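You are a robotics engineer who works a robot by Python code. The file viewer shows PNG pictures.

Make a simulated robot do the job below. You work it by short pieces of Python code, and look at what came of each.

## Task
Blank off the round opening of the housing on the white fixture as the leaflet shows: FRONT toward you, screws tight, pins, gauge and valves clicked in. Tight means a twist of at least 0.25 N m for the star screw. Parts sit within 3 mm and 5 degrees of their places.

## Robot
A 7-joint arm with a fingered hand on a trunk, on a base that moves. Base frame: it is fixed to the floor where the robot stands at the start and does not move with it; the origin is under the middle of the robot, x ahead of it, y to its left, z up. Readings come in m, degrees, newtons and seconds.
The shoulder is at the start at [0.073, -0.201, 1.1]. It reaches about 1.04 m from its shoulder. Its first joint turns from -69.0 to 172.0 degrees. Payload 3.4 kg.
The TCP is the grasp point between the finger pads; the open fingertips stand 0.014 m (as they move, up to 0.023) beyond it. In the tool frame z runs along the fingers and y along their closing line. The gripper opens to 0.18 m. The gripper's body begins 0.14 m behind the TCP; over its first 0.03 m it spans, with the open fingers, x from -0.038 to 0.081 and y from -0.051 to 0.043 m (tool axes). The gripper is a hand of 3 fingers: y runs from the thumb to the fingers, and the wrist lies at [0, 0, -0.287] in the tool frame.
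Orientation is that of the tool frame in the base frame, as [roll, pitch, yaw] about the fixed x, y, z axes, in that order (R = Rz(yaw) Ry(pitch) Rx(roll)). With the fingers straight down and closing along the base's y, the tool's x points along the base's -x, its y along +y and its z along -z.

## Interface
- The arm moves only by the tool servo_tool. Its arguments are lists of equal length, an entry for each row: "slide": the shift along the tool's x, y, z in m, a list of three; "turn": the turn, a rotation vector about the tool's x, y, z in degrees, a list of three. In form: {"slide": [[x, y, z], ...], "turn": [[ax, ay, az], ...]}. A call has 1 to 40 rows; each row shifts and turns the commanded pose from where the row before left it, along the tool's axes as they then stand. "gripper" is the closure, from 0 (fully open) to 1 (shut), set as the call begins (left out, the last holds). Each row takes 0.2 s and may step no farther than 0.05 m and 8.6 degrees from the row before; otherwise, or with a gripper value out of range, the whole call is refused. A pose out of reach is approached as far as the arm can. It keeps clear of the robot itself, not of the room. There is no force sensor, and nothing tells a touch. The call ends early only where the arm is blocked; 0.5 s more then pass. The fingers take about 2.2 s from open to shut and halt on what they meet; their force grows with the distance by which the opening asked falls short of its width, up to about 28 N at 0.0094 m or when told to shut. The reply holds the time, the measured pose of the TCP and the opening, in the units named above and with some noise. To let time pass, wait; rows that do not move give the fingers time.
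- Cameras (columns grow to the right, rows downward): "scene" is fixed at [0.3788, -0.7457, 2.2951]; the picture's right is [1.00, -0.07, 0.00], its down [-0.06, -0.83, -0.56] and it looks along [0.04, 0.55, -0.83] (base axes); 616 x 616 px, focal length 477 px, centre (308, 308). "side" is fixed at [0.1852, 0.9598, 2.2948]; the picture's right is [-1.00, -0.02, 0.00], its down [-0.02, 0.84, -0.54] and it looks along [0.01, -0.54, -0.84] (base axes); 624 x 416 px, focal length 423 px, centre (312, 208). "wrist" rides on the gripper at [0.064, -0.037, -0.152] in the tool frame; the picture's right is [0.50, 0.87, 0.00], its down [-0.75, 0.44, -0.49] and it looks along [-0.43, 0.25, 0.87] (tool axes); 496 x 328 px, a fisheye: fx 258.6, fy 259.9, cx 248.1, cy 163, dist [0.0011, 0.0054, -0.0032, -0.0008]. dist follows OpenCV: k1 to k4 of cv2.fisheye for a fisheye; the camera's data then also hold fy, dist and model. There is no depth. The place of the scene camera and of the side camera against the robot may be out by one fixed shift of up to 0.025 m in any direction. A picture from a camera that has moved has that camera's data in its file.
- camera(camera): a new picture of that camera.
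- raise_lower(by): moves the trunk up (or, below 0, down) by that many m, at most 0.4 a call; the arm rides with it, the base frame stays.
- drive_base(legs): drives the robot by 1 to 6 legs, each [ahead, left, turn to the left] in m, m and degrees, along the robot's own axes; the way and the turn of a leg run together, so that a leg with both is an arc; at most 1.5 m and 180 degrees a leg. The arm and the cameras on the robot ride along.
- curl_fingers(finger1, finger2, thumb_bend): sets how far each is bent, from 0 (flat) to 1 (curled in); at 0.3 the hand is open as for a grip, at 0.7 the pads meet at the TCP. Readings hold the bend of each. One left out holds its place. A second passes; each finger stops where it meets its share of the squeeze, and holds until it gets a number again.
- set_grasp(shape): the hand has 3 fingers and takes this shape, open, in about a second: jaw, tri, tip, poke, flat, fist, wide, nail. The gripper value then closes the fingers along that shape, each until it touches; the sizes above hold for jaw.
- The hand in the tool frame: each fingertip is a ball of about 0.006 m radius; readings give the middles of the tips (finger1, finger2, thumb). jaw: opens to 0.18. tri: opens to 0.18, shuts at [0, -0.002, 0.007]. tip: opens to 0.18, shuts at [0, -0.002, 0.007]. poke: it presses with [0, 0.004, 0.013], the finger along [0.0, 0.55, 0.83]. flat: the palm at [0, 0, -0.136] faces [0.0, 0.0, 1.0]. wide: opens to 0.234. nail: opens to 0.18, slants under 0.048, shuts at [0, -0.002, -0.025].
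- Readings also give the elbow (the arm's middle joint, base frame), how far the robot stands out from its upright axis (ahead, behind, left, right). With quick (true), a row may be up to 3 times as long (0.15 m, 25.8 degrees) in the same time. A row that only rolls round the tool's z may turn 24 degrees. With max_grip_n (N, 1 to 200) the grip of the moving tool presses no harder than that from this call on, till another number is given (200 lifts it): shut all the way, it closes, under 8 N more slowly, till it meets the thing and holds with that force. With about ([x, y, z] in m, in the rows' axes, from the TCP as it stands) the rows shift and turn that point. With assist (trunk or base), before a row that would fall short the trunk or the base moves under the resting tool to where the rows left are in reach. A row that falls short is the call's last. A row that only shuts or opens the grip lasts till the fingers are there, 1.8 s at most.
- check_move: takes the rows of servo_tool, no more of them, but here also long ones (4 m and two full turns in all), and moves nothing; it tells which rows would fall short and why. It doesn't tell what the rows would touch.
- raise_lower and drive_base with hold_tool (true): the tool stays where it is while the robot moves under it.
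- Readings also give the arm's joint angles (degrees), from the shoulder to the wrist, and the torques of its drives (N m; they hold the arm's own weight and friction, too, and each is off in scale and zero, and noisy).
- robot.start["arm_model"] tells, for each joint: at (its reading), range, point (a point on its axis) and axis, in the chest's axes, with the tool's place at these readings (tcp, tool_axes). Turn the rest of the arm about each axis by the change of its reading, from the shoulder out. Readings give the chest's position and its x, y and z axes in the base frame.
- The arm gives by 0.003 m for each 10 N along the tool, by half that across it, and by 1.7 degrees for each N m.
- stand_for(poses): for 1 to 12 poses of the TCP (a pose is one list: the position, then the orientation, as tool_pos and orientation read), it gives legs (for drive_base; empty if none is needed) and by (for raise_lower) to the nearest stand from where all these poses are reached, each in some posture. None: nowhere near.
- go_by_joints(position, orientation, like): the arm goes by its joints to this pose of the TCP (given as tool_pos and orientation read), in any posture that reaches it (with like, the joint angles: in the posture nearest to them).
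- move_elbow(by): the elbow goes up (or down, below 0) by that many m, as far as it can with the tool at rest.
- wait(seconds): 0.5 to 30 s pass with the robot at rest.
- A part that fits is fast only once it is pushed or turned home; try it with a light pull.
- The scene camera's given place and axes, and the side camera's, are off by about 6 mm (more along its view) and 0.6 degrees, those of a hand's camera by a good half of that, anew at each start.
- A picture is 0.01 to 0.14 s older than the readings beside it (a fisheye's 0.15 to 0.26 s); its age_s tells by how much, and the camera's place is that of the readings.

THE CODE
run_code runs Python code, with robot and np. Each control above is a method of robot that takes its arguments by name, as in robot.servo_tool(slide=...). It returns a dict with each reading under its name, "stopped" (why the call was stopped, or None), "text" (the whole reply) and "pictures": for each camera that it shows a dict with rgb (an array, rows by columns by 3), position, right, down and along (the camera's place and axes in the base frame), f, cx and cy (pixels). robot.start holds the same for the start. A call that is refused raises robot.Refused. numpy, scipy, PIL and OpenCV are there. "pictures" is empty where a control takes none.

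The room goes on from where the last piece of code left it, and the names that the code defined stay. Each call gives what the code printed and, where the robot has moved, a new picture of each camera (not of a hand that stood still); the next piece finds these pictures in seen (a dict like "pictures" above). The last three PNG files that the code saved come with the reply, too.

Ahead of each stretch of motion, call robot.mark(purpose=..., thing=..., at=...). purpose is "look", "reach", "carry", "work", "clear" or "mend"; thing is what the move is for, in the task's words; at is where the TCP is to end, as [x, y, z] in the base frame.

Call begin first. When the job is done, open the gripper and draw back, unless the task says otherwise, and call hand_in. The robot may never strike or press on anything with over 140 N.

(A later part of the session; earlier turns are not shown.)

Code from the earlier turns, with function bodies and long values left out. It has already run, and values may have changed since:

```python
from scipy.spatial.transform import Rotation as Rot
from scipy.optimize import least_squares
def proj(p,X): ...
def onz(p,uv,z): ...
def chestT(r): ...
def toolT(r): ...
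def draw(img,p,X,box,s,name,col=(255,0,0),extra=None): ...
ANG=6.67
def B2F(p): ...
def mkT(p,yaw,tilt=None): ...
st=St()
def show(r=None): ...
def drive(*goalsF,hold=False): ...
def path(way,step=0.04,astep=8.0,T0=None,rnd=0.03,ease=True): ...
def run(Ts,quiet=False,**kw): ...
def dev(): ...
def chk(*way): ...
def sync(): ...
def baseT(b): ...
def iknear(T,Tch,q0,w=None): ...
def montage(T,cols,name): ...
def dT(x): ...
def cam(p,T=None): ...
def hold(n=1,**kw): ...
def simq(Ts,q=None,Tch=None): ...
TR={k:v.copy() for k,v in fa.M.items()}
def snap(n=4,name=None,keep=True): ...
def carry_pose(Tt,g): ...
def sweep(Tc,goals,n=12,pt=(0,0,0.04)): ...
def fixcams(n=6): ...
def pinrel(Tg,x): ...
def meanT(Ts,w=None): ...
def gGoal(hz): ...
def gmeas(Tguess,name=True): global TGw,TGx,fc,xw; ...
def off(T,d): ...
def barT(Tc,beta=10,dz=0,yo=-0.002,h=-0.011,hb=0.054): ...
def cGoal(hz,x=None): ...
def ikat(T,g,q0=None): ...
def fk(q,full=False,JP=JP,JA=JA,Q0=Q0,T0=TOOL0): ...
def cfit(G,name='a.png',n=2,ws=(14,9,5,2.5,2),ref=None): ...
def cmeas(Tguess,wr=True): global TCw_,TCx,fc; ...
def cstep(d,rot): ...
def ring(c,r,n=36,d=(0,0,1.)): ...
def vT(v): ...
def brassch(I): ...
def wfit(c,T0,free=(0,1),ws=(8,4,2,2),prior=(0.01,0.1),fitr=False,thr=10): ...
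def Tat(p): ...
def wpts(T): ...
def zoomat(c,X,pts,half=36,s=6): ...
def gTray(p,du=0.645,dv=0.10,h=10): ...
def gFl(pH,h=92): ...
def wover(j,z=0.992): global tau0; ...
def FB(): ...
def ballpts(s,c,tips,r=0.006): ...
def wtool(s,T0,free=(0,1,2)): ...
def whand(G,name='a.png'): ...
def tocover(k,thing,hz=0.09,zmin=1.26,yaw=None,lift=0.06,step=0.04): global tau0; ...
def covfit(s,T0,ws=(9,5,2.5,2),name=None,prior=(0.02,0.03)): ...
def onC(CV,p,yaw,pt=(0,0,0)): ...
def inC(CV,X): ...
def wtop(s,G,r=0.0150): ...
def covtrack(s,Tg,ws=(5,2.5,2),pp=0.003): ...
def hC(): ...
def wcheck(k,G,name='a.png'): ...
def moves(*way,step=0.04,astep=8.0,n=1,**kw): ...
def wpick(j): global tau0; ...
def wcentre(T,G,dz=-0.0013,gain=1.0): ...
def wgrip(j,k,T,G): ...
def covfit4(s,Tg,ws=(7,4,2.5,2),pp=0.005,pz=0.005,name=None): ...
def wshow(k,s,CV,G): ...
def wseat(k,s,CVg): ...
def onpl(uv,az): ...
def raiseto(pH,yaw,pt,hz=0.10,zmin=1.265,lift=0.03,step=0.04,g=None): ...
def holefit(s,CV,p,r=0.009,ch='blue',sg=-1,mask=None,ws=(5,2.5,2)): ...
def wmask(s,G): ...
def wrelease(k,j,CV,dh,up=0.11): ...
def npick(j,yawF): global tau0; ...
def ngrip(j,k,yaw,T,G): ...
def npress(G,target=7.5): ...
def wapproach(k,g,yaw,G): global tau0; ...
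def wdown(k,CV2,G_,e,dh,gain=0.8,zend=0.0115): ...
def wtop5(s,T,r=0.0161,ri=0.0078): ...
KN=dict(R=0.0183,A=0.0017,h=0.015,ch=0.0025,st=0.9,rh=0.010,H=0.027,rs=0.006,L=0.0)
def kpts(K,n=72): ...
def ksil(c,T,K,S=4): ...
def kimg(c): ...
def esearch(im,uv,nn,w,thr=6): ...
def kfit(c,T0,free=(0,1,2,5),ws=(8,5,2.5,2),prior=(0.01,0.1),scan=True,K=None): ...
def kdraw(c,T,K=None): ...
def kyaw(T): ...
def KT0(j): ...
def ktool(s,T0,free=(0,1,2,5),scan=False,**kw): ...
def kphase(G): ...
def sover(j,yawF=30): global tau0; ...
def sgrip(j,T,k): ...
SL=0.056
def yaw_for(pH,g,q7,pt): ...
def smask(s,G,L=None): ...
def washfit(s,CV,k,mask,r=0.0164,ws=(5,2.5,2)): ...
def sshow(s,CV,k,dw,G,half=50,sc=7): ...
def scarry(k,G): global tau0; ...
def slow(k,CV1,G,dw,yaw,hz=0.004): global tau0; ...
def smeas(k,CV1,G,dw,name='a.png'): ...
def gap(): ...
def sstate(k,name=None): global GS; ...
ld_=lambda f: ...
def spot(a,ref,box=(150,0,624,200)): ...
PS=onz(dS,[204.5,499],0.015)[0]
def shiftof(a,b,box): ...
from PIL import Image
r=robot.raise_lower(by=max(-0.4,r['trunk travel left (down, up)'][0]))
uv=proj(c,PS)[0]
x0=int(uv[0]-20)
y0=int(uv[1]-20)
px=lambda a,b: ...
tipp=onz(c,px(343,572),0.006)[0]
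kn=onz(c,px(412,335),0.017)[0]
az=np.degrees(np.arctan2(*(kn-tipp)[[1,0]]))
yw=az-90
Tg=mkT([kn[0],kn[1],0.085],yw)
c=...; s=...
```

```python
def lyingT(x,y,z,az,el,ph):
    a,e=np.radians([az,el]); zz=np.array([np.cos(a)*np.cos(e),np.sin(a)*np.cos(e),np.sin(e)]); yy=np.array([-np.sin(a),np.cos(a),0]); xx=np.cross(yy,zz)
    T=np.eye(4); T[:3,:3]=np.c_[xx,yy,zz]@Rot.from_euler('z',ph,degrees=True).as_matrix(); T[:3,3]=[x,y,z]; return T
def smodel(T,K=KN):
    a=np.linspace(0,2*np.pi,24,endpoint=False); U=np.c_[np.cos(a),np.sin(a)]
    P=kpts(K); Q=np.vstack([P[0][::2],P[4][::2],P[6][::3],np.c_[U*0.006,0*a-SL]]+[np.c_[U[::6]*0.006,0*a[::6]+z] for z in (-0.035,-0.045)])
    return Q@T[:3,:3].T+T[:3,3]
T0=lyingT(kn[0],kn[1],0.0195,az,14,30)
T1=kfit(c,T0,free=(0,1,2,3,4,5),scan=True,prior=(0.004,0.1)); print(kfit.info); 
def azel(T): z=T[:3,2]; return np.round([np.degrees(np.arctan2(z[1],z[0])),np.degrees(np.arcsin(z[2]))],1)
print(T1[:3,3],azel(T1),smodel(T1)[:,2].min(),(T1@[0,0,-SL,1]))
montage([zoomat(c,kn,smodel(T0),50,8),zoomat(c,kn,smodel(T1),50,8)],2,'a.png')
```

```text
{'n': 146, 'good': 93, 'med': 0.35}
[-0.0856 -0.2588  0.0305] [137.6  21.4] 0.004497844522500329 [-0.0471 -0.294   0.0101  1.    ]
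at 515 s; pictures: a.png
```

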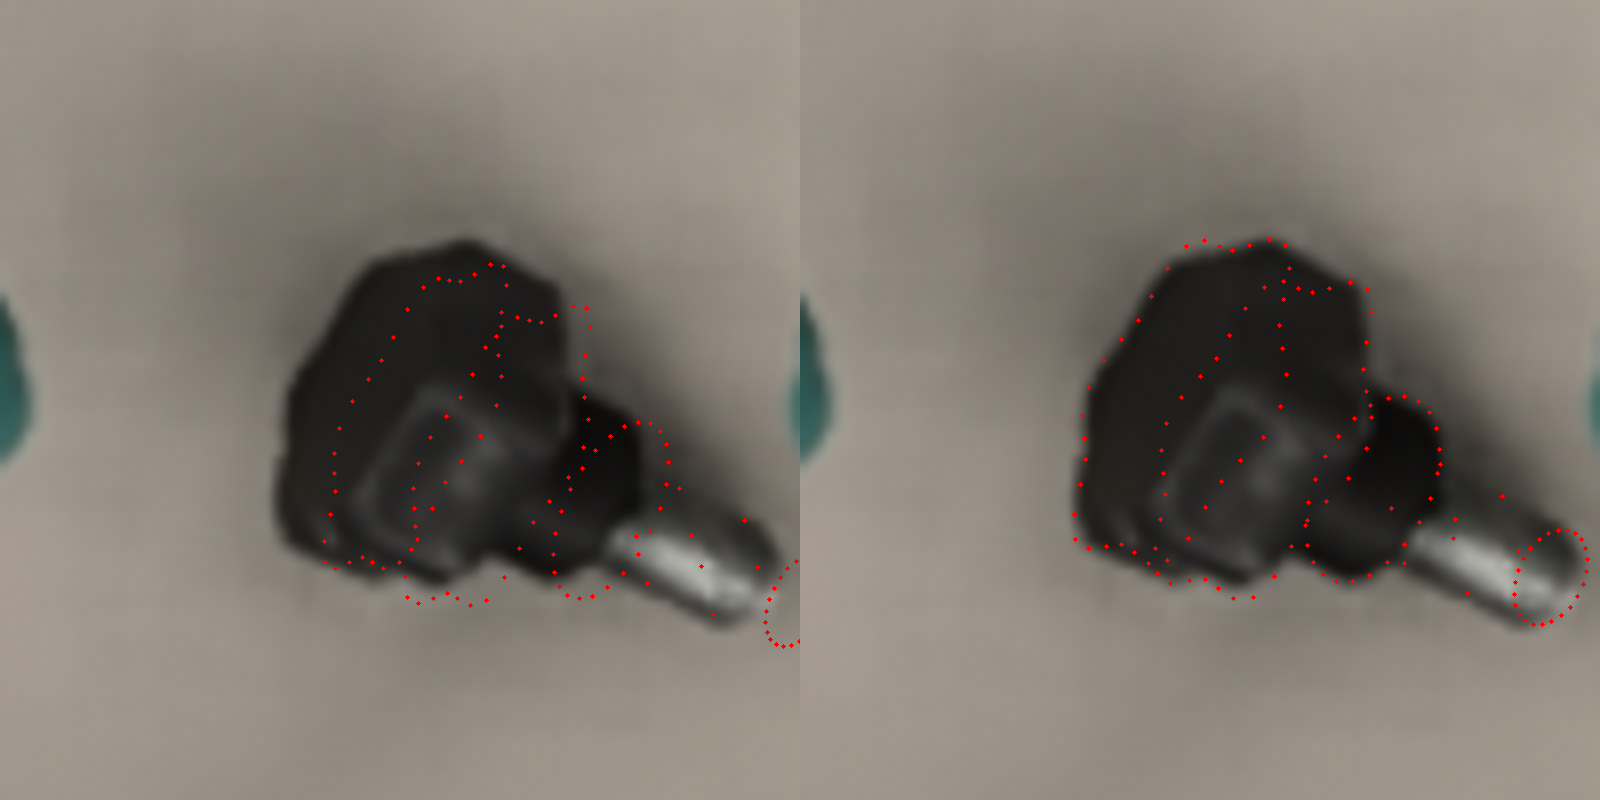

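```python
sA=s; TS=T1.copy(); az=azel(TS)[0]; yw=az-90; d=np.array([np.cos(np.radians(az)),np.sin(np.radians(az)),0])
pg=TS[:3,3]-0.009*d
moves(mkT([pg[0],pg[1],0.045],yw),step=0.02,gripper=0.62); show(); print(dev(),FB().round(1)); tau0=np.array(st.r['joint torques'])
s=snap(4,'floor low'); c=cam(s)
T2=kfit(c,TS,free=(0,1,2,3,4,5),scan=False,prior=(0.006,0.1)); print(kfit.info,T2[:3,3],azel(T2),smodel(T2)[:,2].min(),(T2@[0,0,-SL,1])); print(np.round(np.linalg.inv(s['T'])@T2,4))
montage([zoomat(c,T2[:3,3],smodel(TS),60,7),zoomat(c,T2[:3,3],smodel(T2),60,7)],2,'a.png')
```

```text
t 516.5 pos [-0.0789, -0.267, 0.0449] ori [179.9, 0.2, 47.9] w 0.0683 q [63.9, 34.9, -81.8, 62.8, -128.0, 46.0, 0.0] base [-0.2168, -0.8098, 97.4] stop None
[ 0.1  -2.08 -0.1  -0.22  0.06  0.3 ] [ 0.5 -0.1  4.7]
{'n': 138, 'good': 79, 'med': 0.42} [-0.087  -0.2603  0.026 ] [136.6  21.5] -0.00012093274038924365 [-0.0492 -0.2961  0.0055  1.    ]
[[-0.4819 -0.876   0.02   -0.0019]
 [-0.3315  0.1612 -0.9296 -0.0091]
 [ 0.8111 -0.4546 -0.3681  0.019 ]
 [ 0.      0.      0.      1.    ]]
at 517 s; pictures: scene, wrist, side, a.png
```

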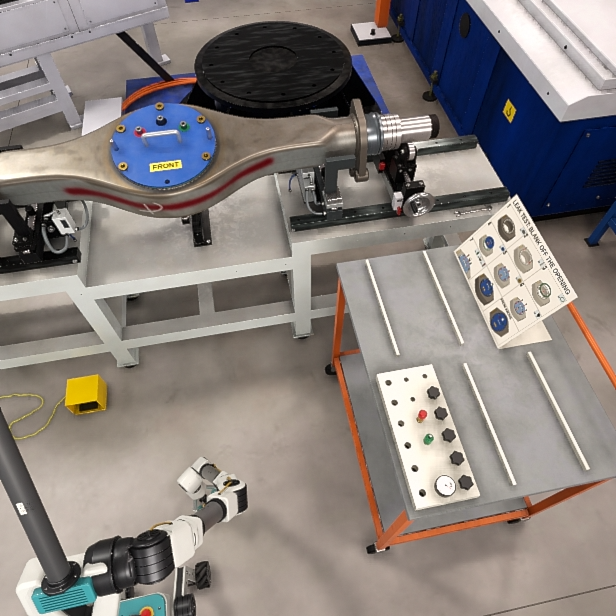

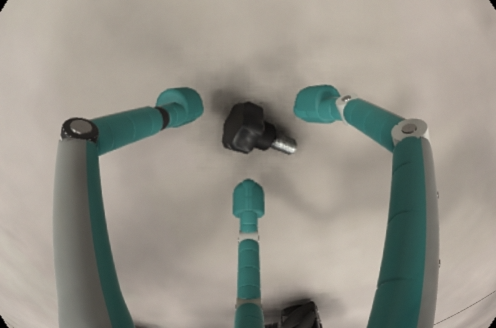

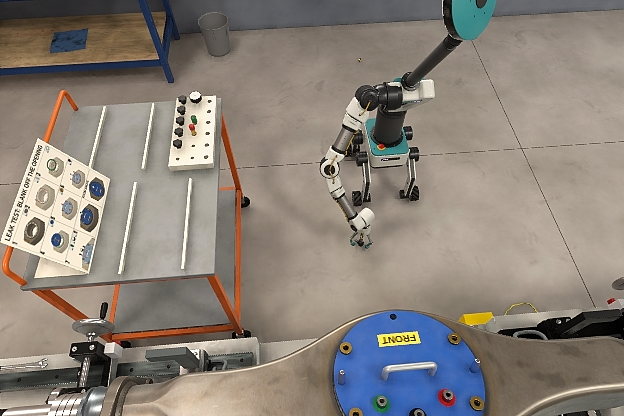

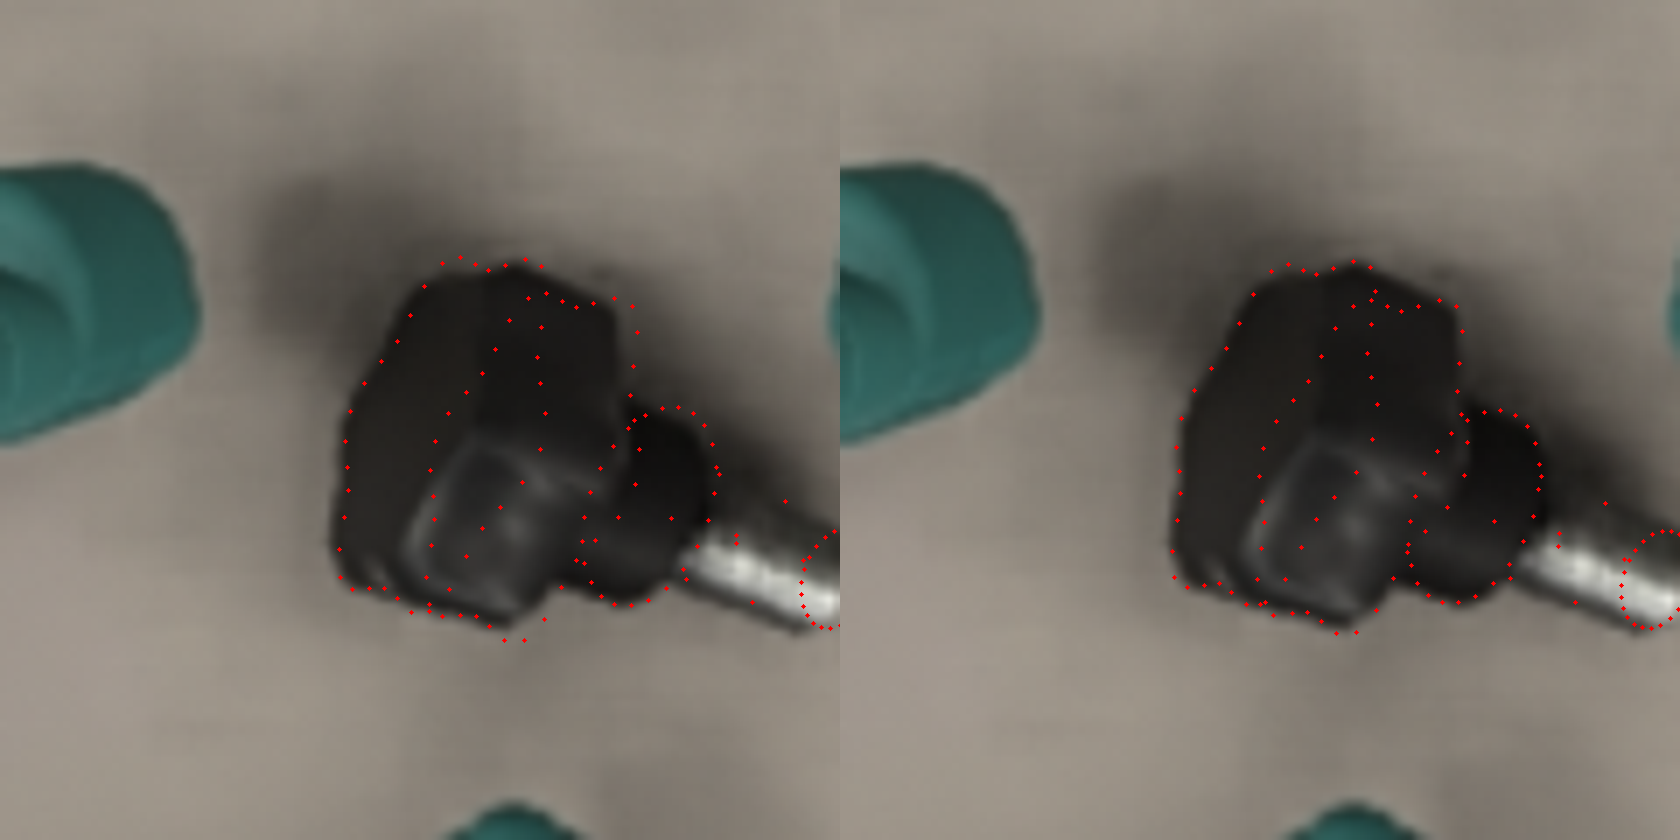

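```python
sB=s
Tg=st.T.copy(); Tg[:3,3]+=st.T[:3,:3]@[-0.001,0.0,0]; Tg[2,3]=0.0225
run([off(Tg,[0,0,dz]) for dz in (0.013,0.005,0,0)],quiet=True); print(dev(),FB().round(1))
hold(2,gripper=1.0,max_grip_n=13,quiet=True); print(st.r['grip_width'],st.r['fingertips'],FB().round(1),dev())
s=snap(4,'floor grip'); c=cam(s)
Image.fromarray(zoomat(c,T2[:3,3],None,70,6)).save('a.png')
```

```text
[ 2.27  1.06 -0.9  -0.14 -0.01  0.2 ] [0.4 0.4 0.8]
0.0265 [[0.0142, 0.0081, 0.0063], [-0.0151, 0.0093, 0.006], [-0.0007, -0.0177, 0.0057]] [ 0.   0.7 -1.1] [ 2.17  1.36 -0.8  -0.14 -0.01  0.3 ]
at 520 s; pictures: scene, wrist, side, a.png
```

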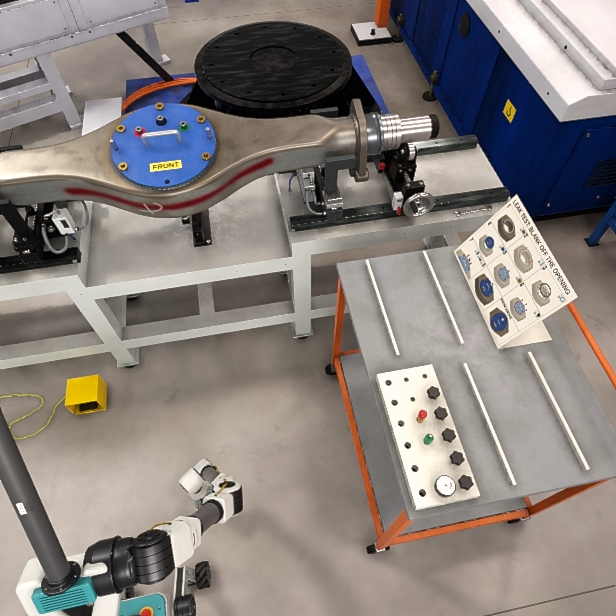

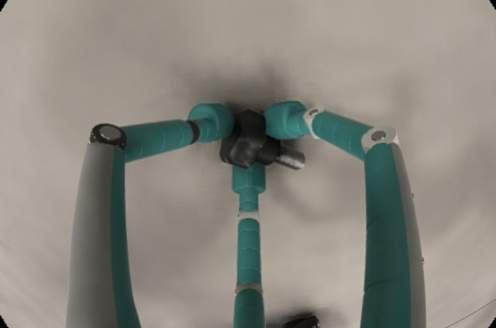

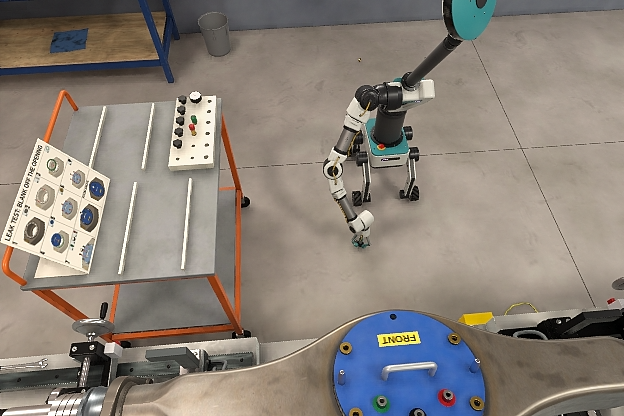

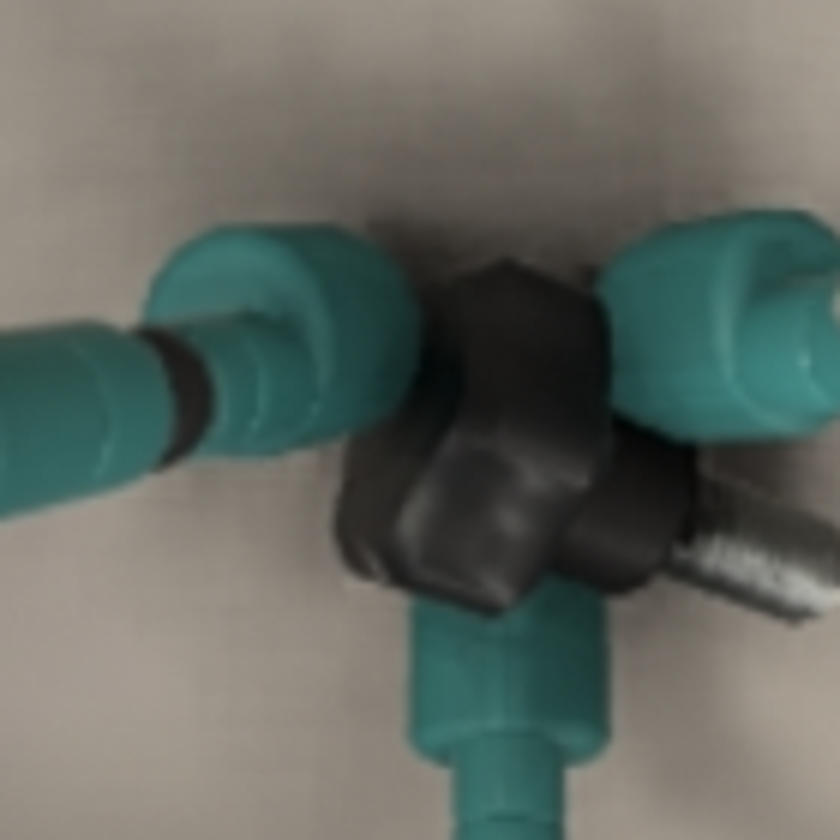

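```python
robot.mark(purpose='mend',thing='star screw back to the tray',at=[0.66,-0.2,0.96])
run([off(st.T,[0,0,z]) for z in (0.005,0.014,0.028,0.048,0.07,0.085,0.085)],quiet=True); print(st.r['grip_width'],st.r['fingertips'],dev())
s=snap(4,'floor lifted'); c=cam(s)
G0=np.linalg.inv(sB['T'])@T2; G0[2,3]-=0.0225; 
T3=kfit(c,s['T']@G0,free=(0,1,2,3,4,5),scan=False,prior=(0.004,0.2)); G3=np.linalg.inv(s['T'])@T3; print(kfit.info,np.round(G3,4),azel(T3))
montage([zoomat(c,T3[:3,3],None,70,6),zoomat(c,T3[:3,3],smodel(T3),70,6)],2,'a.png')
```

```text
0.0265 [[0.0142, 0.0081, 0.0063], [-0.0151, 0.0093, 0.006], [-0.0007, -0.0177, 0.0057]] [ 0.87 -1.34 -1.5  -0.14 -0.01  0.3 ]
{'n': 74, 'good': 47, 'med': 0.36} [[-0.4165 -0.9062  0.0731  0.0011]
 [-0.3585  0.0898 -0.9292 -0.0093]
 [ 0.8355 -0.4132 -0.3623 -0.0071]
 [ 0.      0.      0.      1.    ]] [133.4  21.1]
at 522 s; pictures: scene, wrist, side, a.png
```

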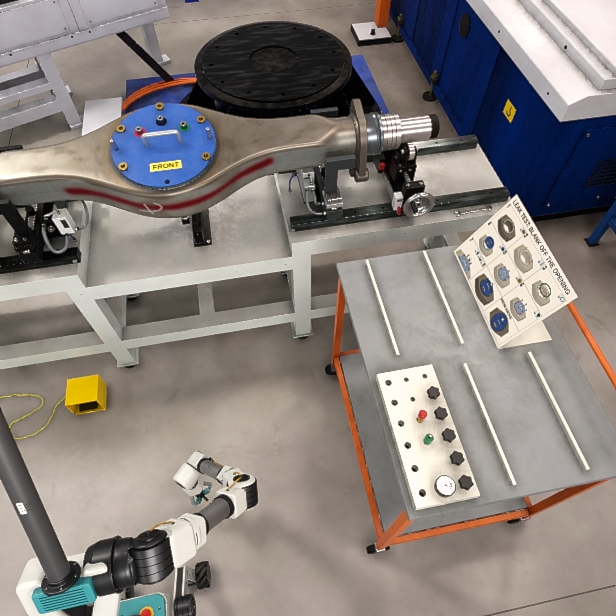

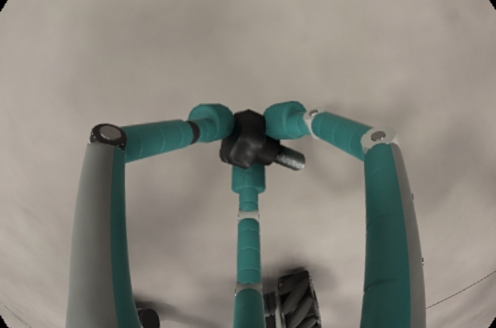

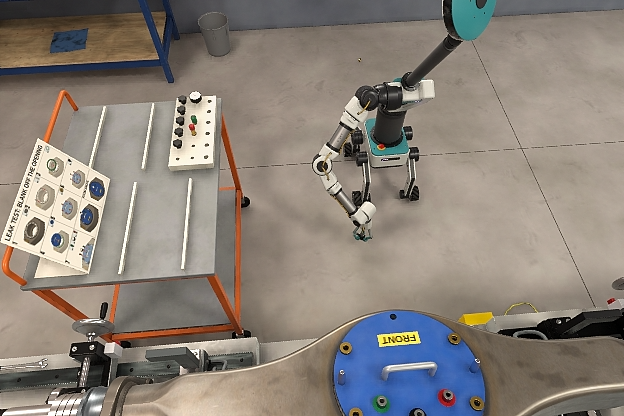

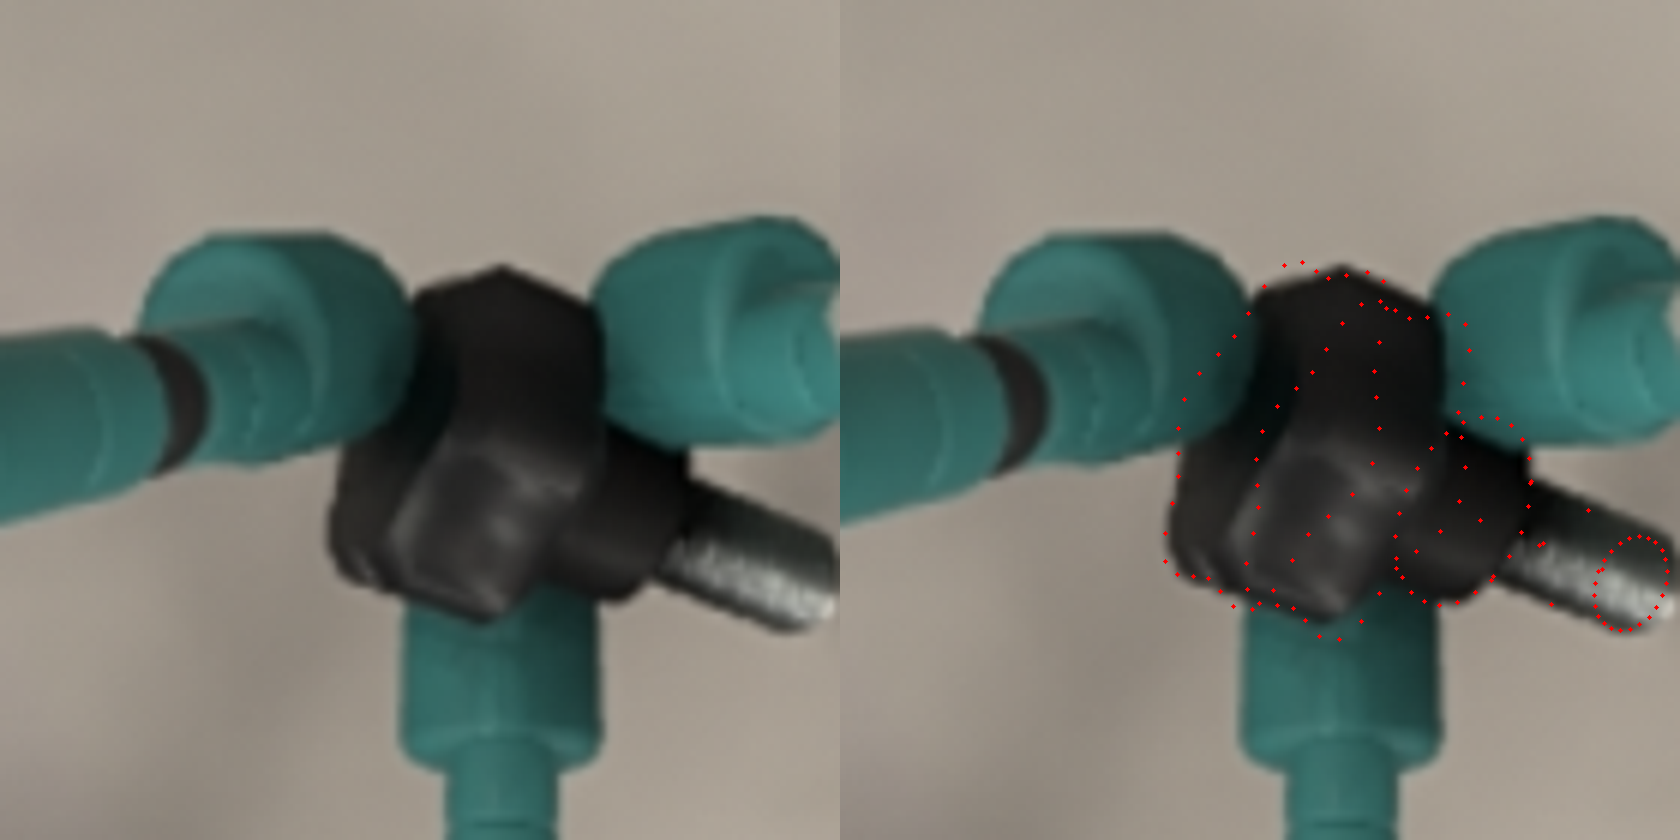

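```python
sC=s
def fitshape(views,T,K,keys=('R','A','h','rh','H','ch','st'),ws=(4,2.5,2,2)):
    K=dict(K); sc=np.array([1e-3]*3+[.05]*3+[0.05 if k=='st' else 1e-3 for k in keys])
    for w in ws:
        D=[]
        for v in views:
            c=cam(v); idx,uv,N=ksil(c,T,K); ok,E=esearch(kimg(c),uv,N,w); D.append((c,idx[ok],E[ok],N[ok]))
        def f(x):
            Tx=T@dT(x[:6]); Kx=dict(K); 
            for k,dx in zip(keys,x[6:6+len(keys)]): Kx[k]=K[k]+dx
            P=kpts(Kx).reshape(-1,3)@Tx[:3,:3].T+Tx[:3,3]; out=[]
            for i,(c,idx,E,N) in enumerate(D):
                sh=x[-3:]*(1 if i==0 else 0)
                out.append(((proj(c,P[idx]+sh)-E)*N).sum(1)/0.3)
            tipz=(Tx@[0,0,-SL,1])[2]-0.006*np.cos(np.arcsin(Tx[2,2])); kz=P[:72*5,2].min()
            return np.r_[np.concatenate(out),x[-3:]/0.0007,(tipz-kz)/0.0002,kz/0.0007,x[6:6+len(keys)]/sc[6:]/3]
        r=least_squares(f,np.zeros(6+len(keys)+3),loss='soft_l1',x_scale=np.r_[sc,[1e-3]*3]); T=T@dT(r.x[:6])
        for k,dx in zip(keys,r.x[6:]): K[k]+=dx
        K['ch']=max(K['ch'],1e-4); K['st']=min(K['st'],0.999)
    print('med',np.median(np.abs(r.fun))*0.3,'shift',r.x[-3:],{k:round(v,4) for k,v in K.items()}); return T,K
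Ti=lyingT(-0.0888,-0.2585,0.022,136.6,15,30); K0=dict(KN); K0.update(h=0.014,H=0.029,ch=0.001,st=0.95)
TJ,KJ=fitshape([sA,sB],Ti,K0); print(TJ[:3,3],azel(TJ),smodel(TJ,KJ)[:,2].min())
montage([zoomat(cam(v),TJ[:3,3]-[-.01,.01,0],smodel(TJ,KJ),50,8) for v in (sA,sB)],2,'a.png')
```

```text
med 0.1429654624068617 shift [ 0.0012  0.0005 -0.0003] {'R': np.float64(0.0186), 'A': np.float64(0.0012), 'h': np.float64(0.0139), 'ch': np.float64(0.0025), 'st': np.float64(0.8913), 'rh': np.float64(0.0108), 'H': np.float64(0.0311), 'rs': 0.006, 'L': 0.0}
[-0.0894 -0.2607  0.0213] [138.   17.1] -0.0009853113532489154
at 522 s; pictures: a.png
```

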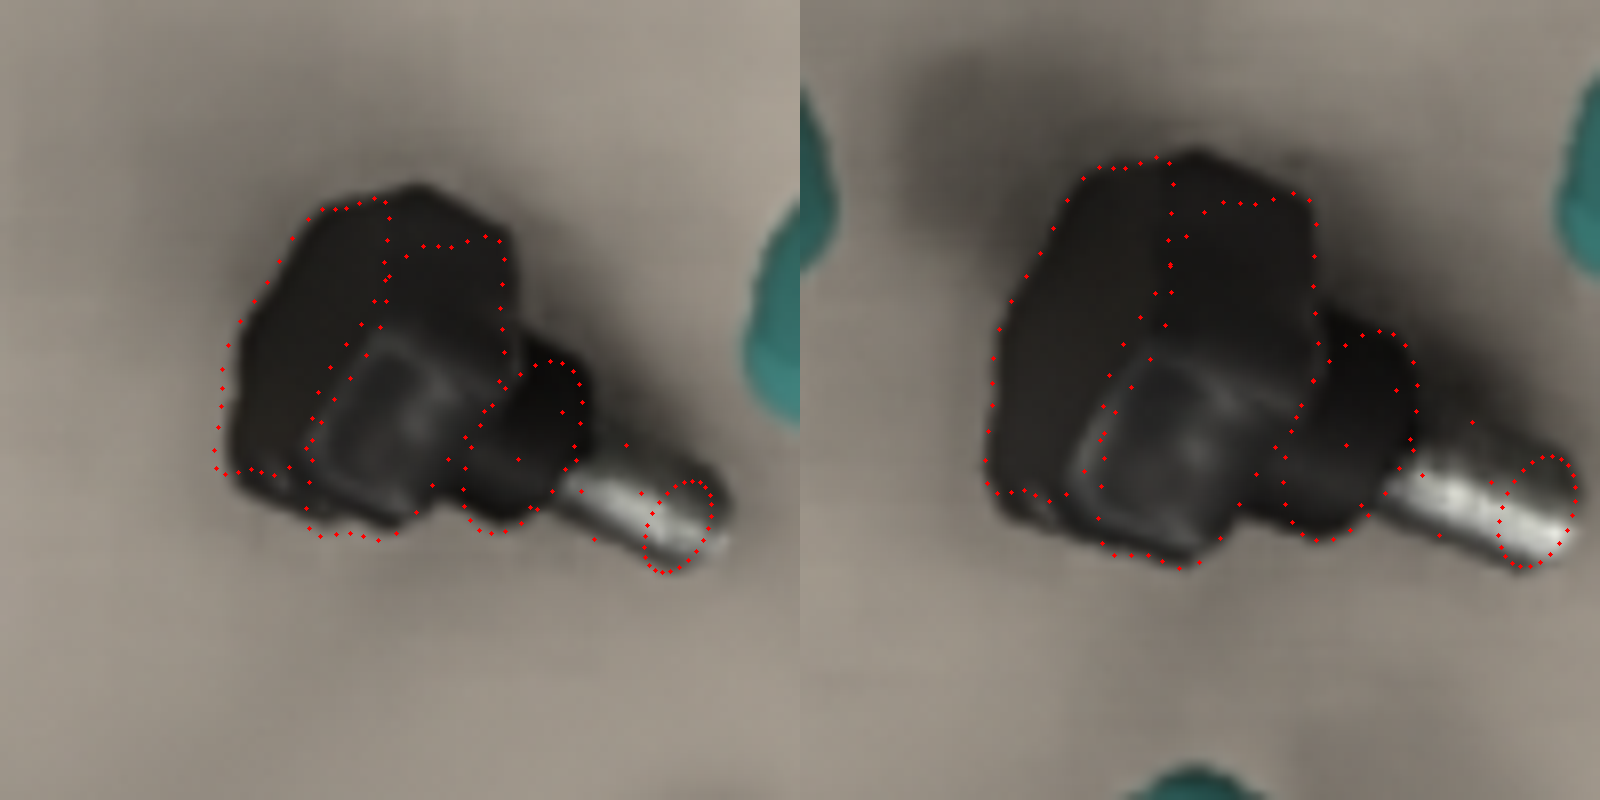

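```python
SLJ=0.057
Gi=np.linalg.inv(off(sB['T'],[0,0,-0.0225]))@TJ
T3=kfit(cam(sC),sC['T']@Gi,free=(0,1,2,3,4,5),scan=False,prior=(0.002,0.05),K=KJ); G3=np.linalg.inv(sC['T'])@T3; print(kfit.info,np.round(G3,4),azel(T3),'tip in tool',(G3@[0,0,-SLJ,1]).round(4))
Image.fromarray(zoomat(cam(sC),T3[:3,3]-[-.01,.01,0],smodel(T3,KJ),60,8)).save('a.png')
for k in ['w1','w2','w3','w4','w5','w6','s1','s2','s3','s4','s5','s6']: print(k,TR[k],B2F(TR[k]))
print([ (k,v) for k,v in TR.items() if k[0] not in 'ws'])
print(robot.start['arm_model'])
```

```text
{'n': 54, 'good': 52, 'med': 0.15} [[-0.5513 -0.8343  0.0103 -0.0025]
 [-0.2014  0.1211 -0.972  -0.0109]
 [ 0.8097 -0.5379 -0.2348  0.0012]
 [ 0.      0.      0.      1.    ]] [137.3  13.5] tip in tool [-0.0031  0.0445  0.0146  1.    ]
w1 [ 0.6504 -0.1676  0.9417] [ 0.6056 -0.9804  0.9417]
w2 [ 0.658  -0.233   0.9417] [ 0.6055 -1.0462  0.9417]
w3 [ 0.6656 -0.2983  0.9417] [ 0.6054 -1.112   0.9417]
w4 [ 0.6732 -0.3637  0.9417] [ 0.6054 -1.1777  0.9417]
w5 [ 0.6808 -0.429   0.9417] [ 0.6053 -1.2435  0.9417]
w6 [ 0.6884 -0.4943  0.9417] [ 0.6053 -1.3093  0.9417]
s1 [ 0.7664 -0.154   0.96  ] [ 0.7223 -0.9804  0.96  ]
s2 [ 0.774  -0.2194  0.96  ] [ 0.7223 -1.0462  0.96  ]
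s3 [ 0.7816 -0.2847  0.96  ] [ 0.7222 -1.1119  0.96  ]
s4 [ 0.7892 -0.3501  0.96  ] [ 0.7222 -1.1777  0.96  ]
s5 [ 0.7968 -0.4154  0.96  ] [ 0.7221 -1.2435  0.96  ]
s6 [ 0.8044 -0.4807  0.96  ] [ 0.7221 -1.3093  0.96  ]
[('cov front hole', array([ 0.8713, -0.3077,  0.9272])), ('cov back hole', array([ 1.204 , -0.2696,  0.9272])), ('cov L pin', array([ 1.0186, -0.1223,  0.9272])), ('cov R pin', array([ 1.0567, -0.455 ,  0.9272])), ('cov L60', array([ 0.9379, -0.1541,  0.9272])), ('cov L120', array([ 1.1043, -0.135 ,  0.9272])), ('cov R60', array([ 0.971 , -0.4423,  0.9272])), ('cov R120', array([ 1.1374, -0.4232,  0.9272])), ('g0', array([0.6208, 0.1251, 0.9234])), ('g1', array([ 0.7205, -0.0094,  0.9234])), ('g2', array([ 0.8062, -0.0222,  0.9234])), ('g3', array([0.8868, 0.0096, 0.9234])), ('g4', array([0.9535, 0.1633, 0.9234])), ('g5', array([0.8538, 0.2978, 0.9234])), ('g6', array([0.7681, 0.3106, 0.9234])), ('g7', array([0.6874, 0.2788, 0.9234])), ('p1', array([ 0.7064, -0.1608,  0.9886])), ('p2', array([ 0.714 , -0.2266,  0.9892])), ('red', array([ 0.7222, -0.2918,  0.9878]))]
{'at': [23.62, 146.54, 3.22, 77.87, -35.5, 115.16, 85.5], 'range': [[-66.0, 170.0], [-23.0, 147.0], [-147.0, 147.0], [2.0, 144.0], [-164.0, 164.0], [-115.0, 115.0], [-172.0, 172.0]], 'point': [[0.0175, -0.1206, 0.0009], [0.0174, -0.1955, 0.0012], [-0.0214, -0.2587, 0.0897], [-0.0831, -0.4046, 0.3099], [-0.0076, -0.4298, 0.3972], [0.1935, -0.3801, 0.538], [0.2034, -0.3805, 0.484]], 'axis': [[-0.0009, -1.0, 0.0049], [-0.9154, -0.0011, -0.4026], [-0.3364, -0.5473, 0.7664], [-0.2724, 0.8355, 0.4772], [0.8107, -0.0679, 0.5815], [0.0792, 0.9968, 0.0059], [0.1805, -0.0085, -0.9835]], 'slides': [False, False, False, False, False, False, False], 'tcp': [0.2453, -0.3825, 0.2556], 'tool_axes': [[-0.9836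, 0.0005, -0.1805], [0.002, 1.0, -0.0083], [0.1805, -0.0085, -0.9835]]}
at 522 s; pictures: a.png
```

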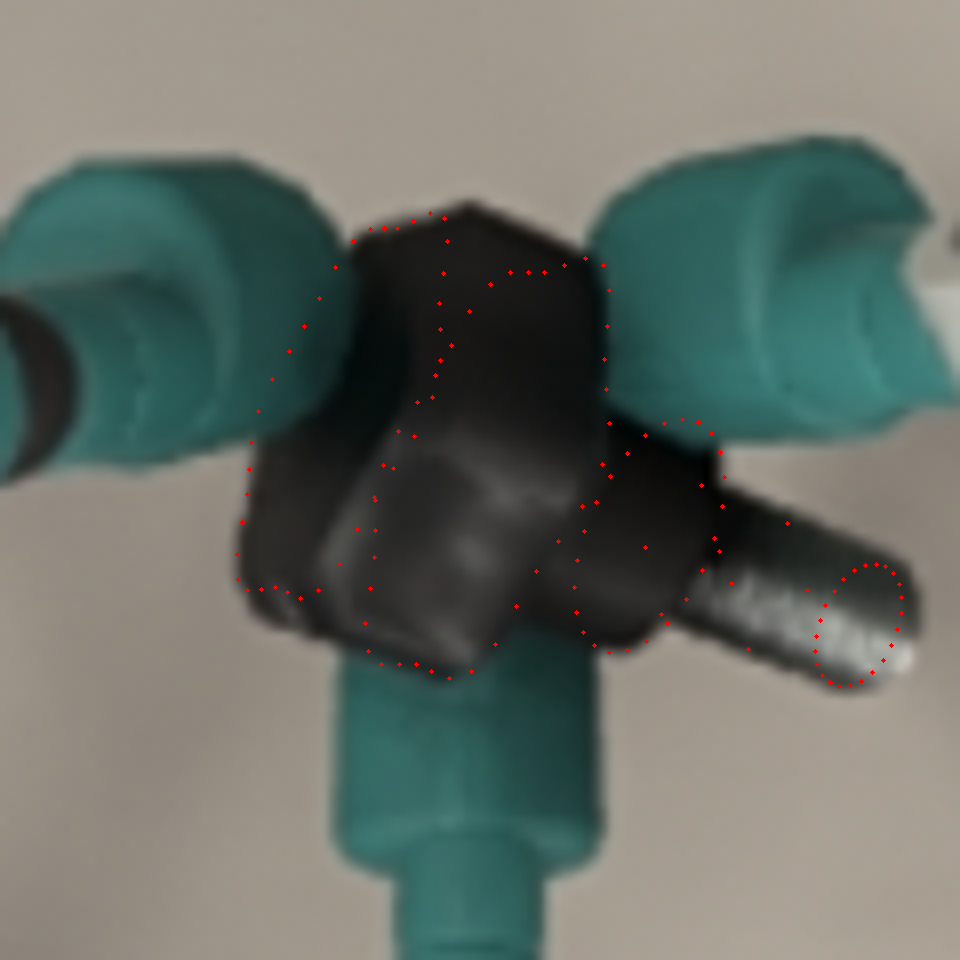

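```python
def upright(G,ptip,azF):
    "tool pose that holds the screw upright, its tip at ptip, the hand pointing to F azimuth azF"
    a=G[:3,2]; f=np.array([0,0,1.])-a*a[2]; f/=np.linalg.norm(f); A=np.radians(azF+ANG); fw=np.array([np.cos(A),np.sin(A),0]); up=np.array([0,0,1.])
    R=np.c_[fw,np.cross(up,fw),up]@np.c_[f,np.cross(a,f),a].T; T=np.eye(4); T[:3,:3]=R; T[:3,3]=np.array(ptip)-R@(G@[0,0,-SLJ,1])[:3]; return T
HW=np.r_[TR['w1'][:2],0.934]
gS=(-0.19,-1.0,-8); Tt=upright(G3,HW+[0,0,0.07],10); print(Tt.round(3))
Tc=off(carry_pose(Tt,gS),[0,0,-0.25]); print(B2F(Tc[:3,3]),(np.linalg.inv(baseT(st.r['robot x, y, heading']))@Tc)[:3,3])
Tm=off(st.T,[0,0.01,0.10]); Ts=path([Tm,Tc]); print(len(Ts)); print(np.round(simq(Ts)[::2],2)); t=chk(Tm,Tc)
```

```text
[[ 0.289 -0.222  0.931  0.648]
 [-0.957 -0.078  0.279 -0.171]
 [ 0.01  -0.972 -0.235  1.051]
 [ 0.     0.     0.     1.   ]]
[-0.4668 -0.7368  0.8007] [0.7824 0.1265 0.8007]
22
[[  68.01   43.26  -82.02   80.71 -129.62   55.01    7.73    0.      0.1    -1.14    0.64]
 [  72.37   49.48  -80.6    93.59 -127.5    63.21   10.8     0.      0.13   -1.14    0.67]
 [  74.55   52.51  -77.53  104.81 -130.56   64.93   18.67    0.      0.15   -1.14    0.69]
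 [  76.61   53.61  -74.03  113.93 -134.08   66.82   26.39    0.      0.15   -1.14    0.7 ]
 [  78.88   52.87  -70.37  121.13 -137.65   69.54   33.53    0.      0.15   -1.13    0.71]
 [  81.46   50.28  -66.77  126.47 -141.38   73.12   39.9     0.      0.14   -1.11    0.71]
 [  84.39   46.    -63.52  129.93 -145.47   77.31   45.23    0.      0.12   -1.09    0.71]
 [  87.64   40.37  -60.92  131.51 -150.16   81.57   49.33    0.      0.09   -1.06    0.71]
 [  91.13   33.93  -59.16  131.2  -155.7    85.17   52.22    0.      0.05   -1.03    0.72]
 [  94.75   27.2   -58.24  129.07 -162.14   87.42   54.18    0.      0.01   -1.      0.73]
 [ 111.78   23.68  -70.74  124.1  -164.     86.24   69.1     0.     -0.01   -0.96    0.82]]
every row is in reach
fingertips at the last pose, as now bent (base frame): [[-0.432, -0.042, 0.791], [-0.458, -0.054, 0.79], [-0.447, -0.042, 0.815]]
at 522 s; pictures: scene, wrist, side
```

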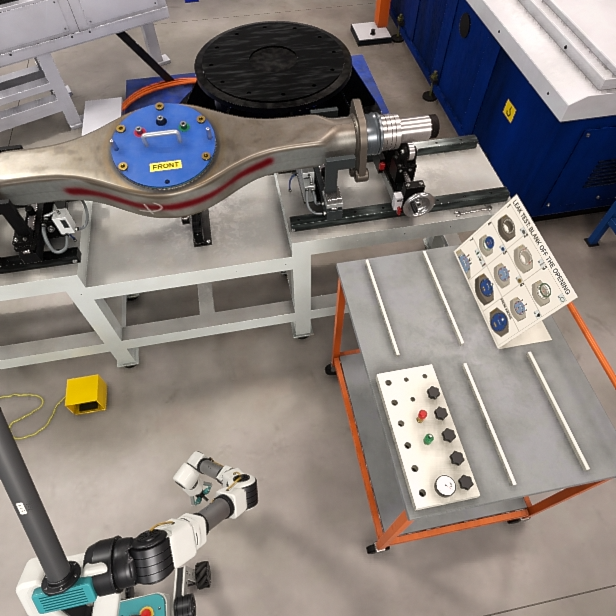

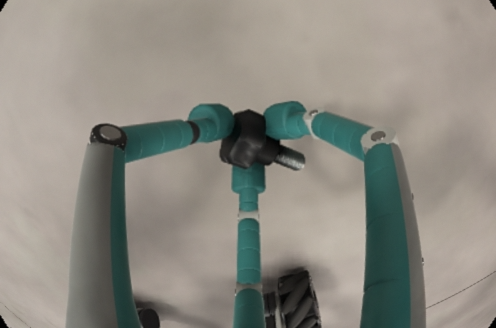

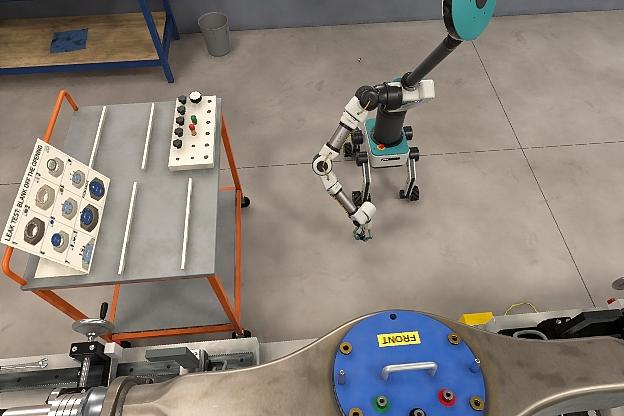

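```python
Bn=baseT(st.r['robot x, y, heading']); 
Tup=chestT(robot.start); print(np.round(Tup,3), robot.start['trunk travel left (down, up)'])
def relpose(x,y,z,az):
    T=upright(G3,[0,0,0],az+st.r['robot x, y, heading'][2]-ANG); T[:3,3]=(Bn@[x,y,z,1])[:3]; return T
for x,y,az in [(0.8,-0.1,45),(0.8,0.0,45),(0.75,0.05,60),(0.85,-0.2,40),(0.8,-0.15,60),(0.9,-0.1,30),(0.7,0.1,75)]:
    Tc=relpose(x,y,0.80,az); Q=simq(path([Tm,Tc])); Tch=Bn@Tup; Tch[2,3]=0.894+0.25
    q2,e=iknear(off(Tc,[0,0,0.25]),Tch,Q[-1,:7]); print((x,y,az),'low',Q[-1,:7].round(),'q5min',Q[:,4].min().round(),'q4max',Q[:,3].max().round(),'up',q2.round(),round(e,2))
```

```text
[[ 0.984  0.     0.179  0.055]
 [ 0.001  1.    -0.005 -0.005]
 [-0.179  0.005  0.984  1.104]
 [ 0.     0.     0.     1.   ]] [-0.209, 0.333]
(0.8, -0.1, 45) low [ 89.  67. -52. 111. -86.  24. -15.] q5min -130.0 q4max 119.0 up [ 71.  51. -55.  87. -74.  29. -36.] 0.0
(0.8, 0.0, 45) low [  94.   54.  -52.  114. -116.   34.   14.] q5min -130.0 q4max 121.0 up [ 75.  42. -58.  88. -96.  28. -14.] 0.0
(0.75, 0.05, 60) low [ 92.  51. -53. 112. -91.  31. -15.] q5min -130.0 q4max 120.0 up [ 71.  38. -54.  87. -76.  35. -39.] 0.0
(0.85, -0.2, 40) low [ 83.  70. -47. 101. -67.  24. -37.] q5min -130.0 q4max 113.0 up [ 71.  52. -54.  75. -61.  32. -51.] 0.0
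(0.8, -0.15, 60) low [ 81.  65. -44.  97. -47.  41. -62.] q5min -130.0 q4max 112.0 up [ 72.  49. -54.  70. -45.  50. -70.] 0.0
(0.9, -0.1, 30) low [  95.   54.  -50.  104. -124.   35.   21.] q5min -130.0 q4max 115.0 up [  79.   41.  -58.   75. -105.   26.   -6.] 0.0
(0.7, 0.1, 75) low [ 89.  44. -51. 108. -75.  39. -35.] q5min -130.0 q4max 119.0 up [ 71.  33. -54.  83. -64.  45. -54.] 0.0
at 522 s; pictures: none, as the robot has not moved
```

```python
HW=np.r_[TR['w5'][:2],0.934]; gS=(-0.083,-0.816,-25); Tt=upright(G3,HW+[0,0,0.10],20)
robot.mark(purpose='mend',thing='star screw back to the tray',at=(upright(G3,HW+[0,0,-0.02],20)[:3,3]).round(3).tolist())
Tc=off(carry_pose(Tt,gS),[0,0,-0.28]); print((np.linalg.inv(Bn)@Tc)[:3,3]); print(np.round(sweep(Tc,[gS],10,pt=(0,0,0.02)),2))
moves(Tm,Tc,step=0.045,astep=7); show(); print(st.r['fingertips'])
if st.r['grip_width']>0.02 and not st.r['stopped']:
    r=robot.raise_lower(by=0.28); st.r=r; st.T=toolT(r); print(r['text']); print(sync())
```

```text
[ 0.8038 -0.101   0.8007]
[[-0.14 -0.66  0.8  -1.13 -0.08 -0.68]
 [-0.02 -0.64  0.8  -1.02 -0.07 -0.75]
 [ 0.1  -0.64  0.8  -0.91 -0.07 -0.79]
 [ 0.22 -0.67  0.8  -0.82 -0.05 -0.79]
 [ 0.33 -0.73  0.8  -0.74 -0.04 -0.77]
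 [ 0.43 -0.8   0.8  -0.68 -0.02 -0.71]
 [ 0.51 -0.9   0.8  -0.65 -0.01 -0.62]
 [ 0.57 -1.    0.8  -0.62  0.03 -0.52]
 [ 0.61 -1.12  0.8  -0.53  0.15 -0.49]
 [ 0.62 -1.24  0.8  -0.47  0.26 -0.44]]
t 527.3 pos [-0.2196, 0.0002, 0.8019] ori [-103.7, -0.5, 52.4] w 0.0267 q [90.9, 66.0, -53.1, 110.0, -86.9, 24.5, -14.2] base [-0.2168, -0.8098, 97.4] stop None
[[0.0142, 0.0085, 0.0064], [-0.0151, 0.0093, 0.006], [-0.0007, -0.0177, 0.0057]]
time_s: 531.5
tool_pos: [-0.2216, 0.0004, 1.0782]
orientation: [-103.7, -0.6, 52.5]
grip_width: 0.0257
shape: jaw
bend: [0.66, 0.66, 0.64]
fingertips: [[0.0142, 0.0085, 0.0064], [-0.0137, 0.0088, 0.0057], [-0.0007, -0.0177, 0.0057]]
joint angles: [63.1, 45.9, -46.7, 82.5, -79.6, 34.3, -36.0]
joint torques: [25.47, 7.29, 10.94, 3.28, 0.81, -1.02, 0.01]
elbow: [0.199, -0.4459, 1.0381]
trunk travel left (down, up): [-0.28, 0.262]
robot x, y, heading: [-0.2168, -0.8098, 97.4]
stands out: [0.821, 0.289, 0.264, 0.55]
chest position: [-0.2169, -0.7741, 1.1707]
chest axes: [[-0.1346, 0.9862, -0.0963], [-0.9909, -0.1348, 0.0046], [-0.0084, 0.0961, 0.9953]]
[-1.22  0.86 -1.28 -0.07 -0.03 -0.12]
at 532 s; pictures: scene, wrist, side
```

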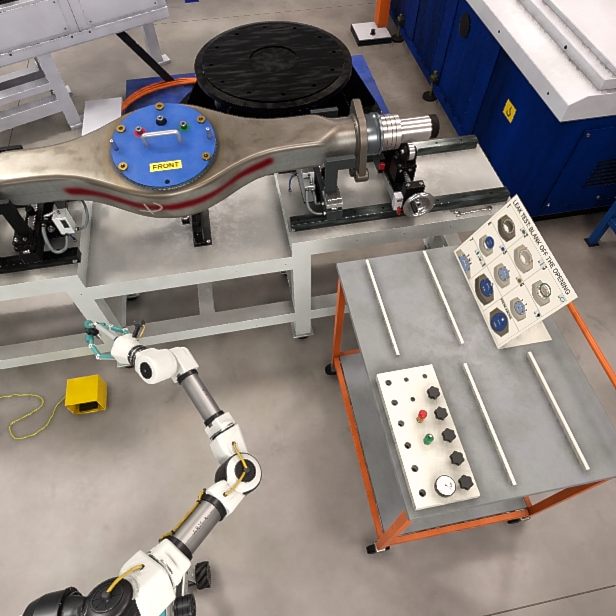

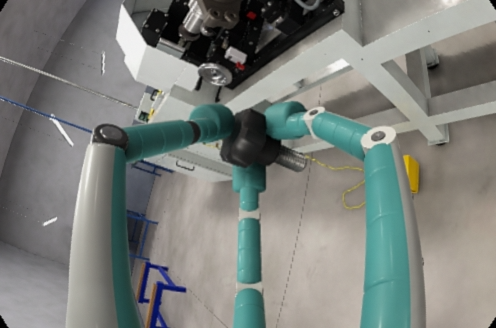

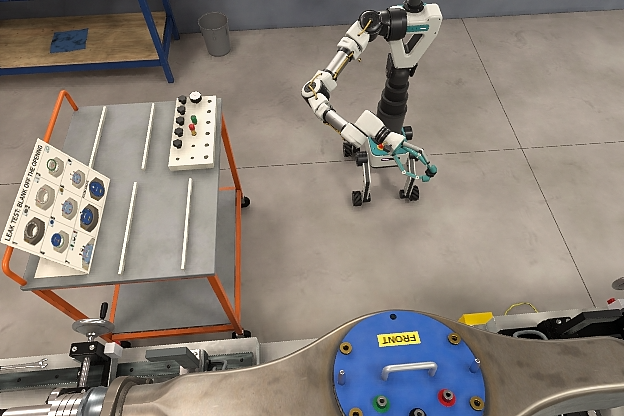

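```python
drive(gS); print(sync(),st.r['fingertips'])
moves(upright(G3,HW+[0,0,0.028],20),step=0.025); show(); print(dev()); tau0=np.array(st.r['joint torques'])
s=snap(4,'screw over w5'); c=cam(s)
T3=kfit(c,s['T']@G3,free=(0,1,2,3,4,5),scan=False,prior=(0.001,0.03),K=KJ); G4=np.linalg.inv(s['T'])@T3; print(kfit.info,np.round(G4,4),azel(T3),'tip in tool',(G4@[0,0,-SLJ,1]).round(4))
a_=np.linspace(0,2*np.pi,24,endpoint=False); hp=lambda P,r:np.c_[P[0]+r*np.cos(a_),P[1]+r*np.sin(a_),0*a_+P[2]]
pts=np.vstack([hp(np.r_[TR['w%d'%j][:2],0.934],0.0095) for j in range(1,7)]+[smodel(T3,KJ)[::2]])
draw(c['rgb'],c,pts,(150,20,480,320),4,'a.png')
```

```text
base F [-0.0879 -0.8019] -24.97 None
[ 0.95  0.45  1.43  0.11  0.04 -0.08] [[0.0142, 0.0085, 0.0064], [-0.0137, 0.0088, 0.0057], [0.0004, -0.0165, 0.0074]]
t 538.8 pos [0.677, -0.4332, 1.0084] ori [-103.6, -0.5, -63.1] w 0.0253 q [55.4, 42.1, -43.3, 76.9, -73.7, 33.0, -50.2] base [-0.0591, -0.0708, -18.3] stop None
[-1.65 -0.22 -0.35  0.07  0.06  0.09]
{'n': 51, 'good': 38, 'med': 0.3} [[-0.4447 -0.8922  0.0789  0.0041]
 [ 0.0735 -0.1242 -0.9895 -0.0158]
 [ 0.8927 -0.4342  0.1208 -0.0088]
 [ 0.      0.      0.      1.    ]] [15.5 69.1] tip in tool [-0.0004  0.0406 -0.0157  1.    ]
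at 539 s; pictures: scene, wrist, side, a.png
```

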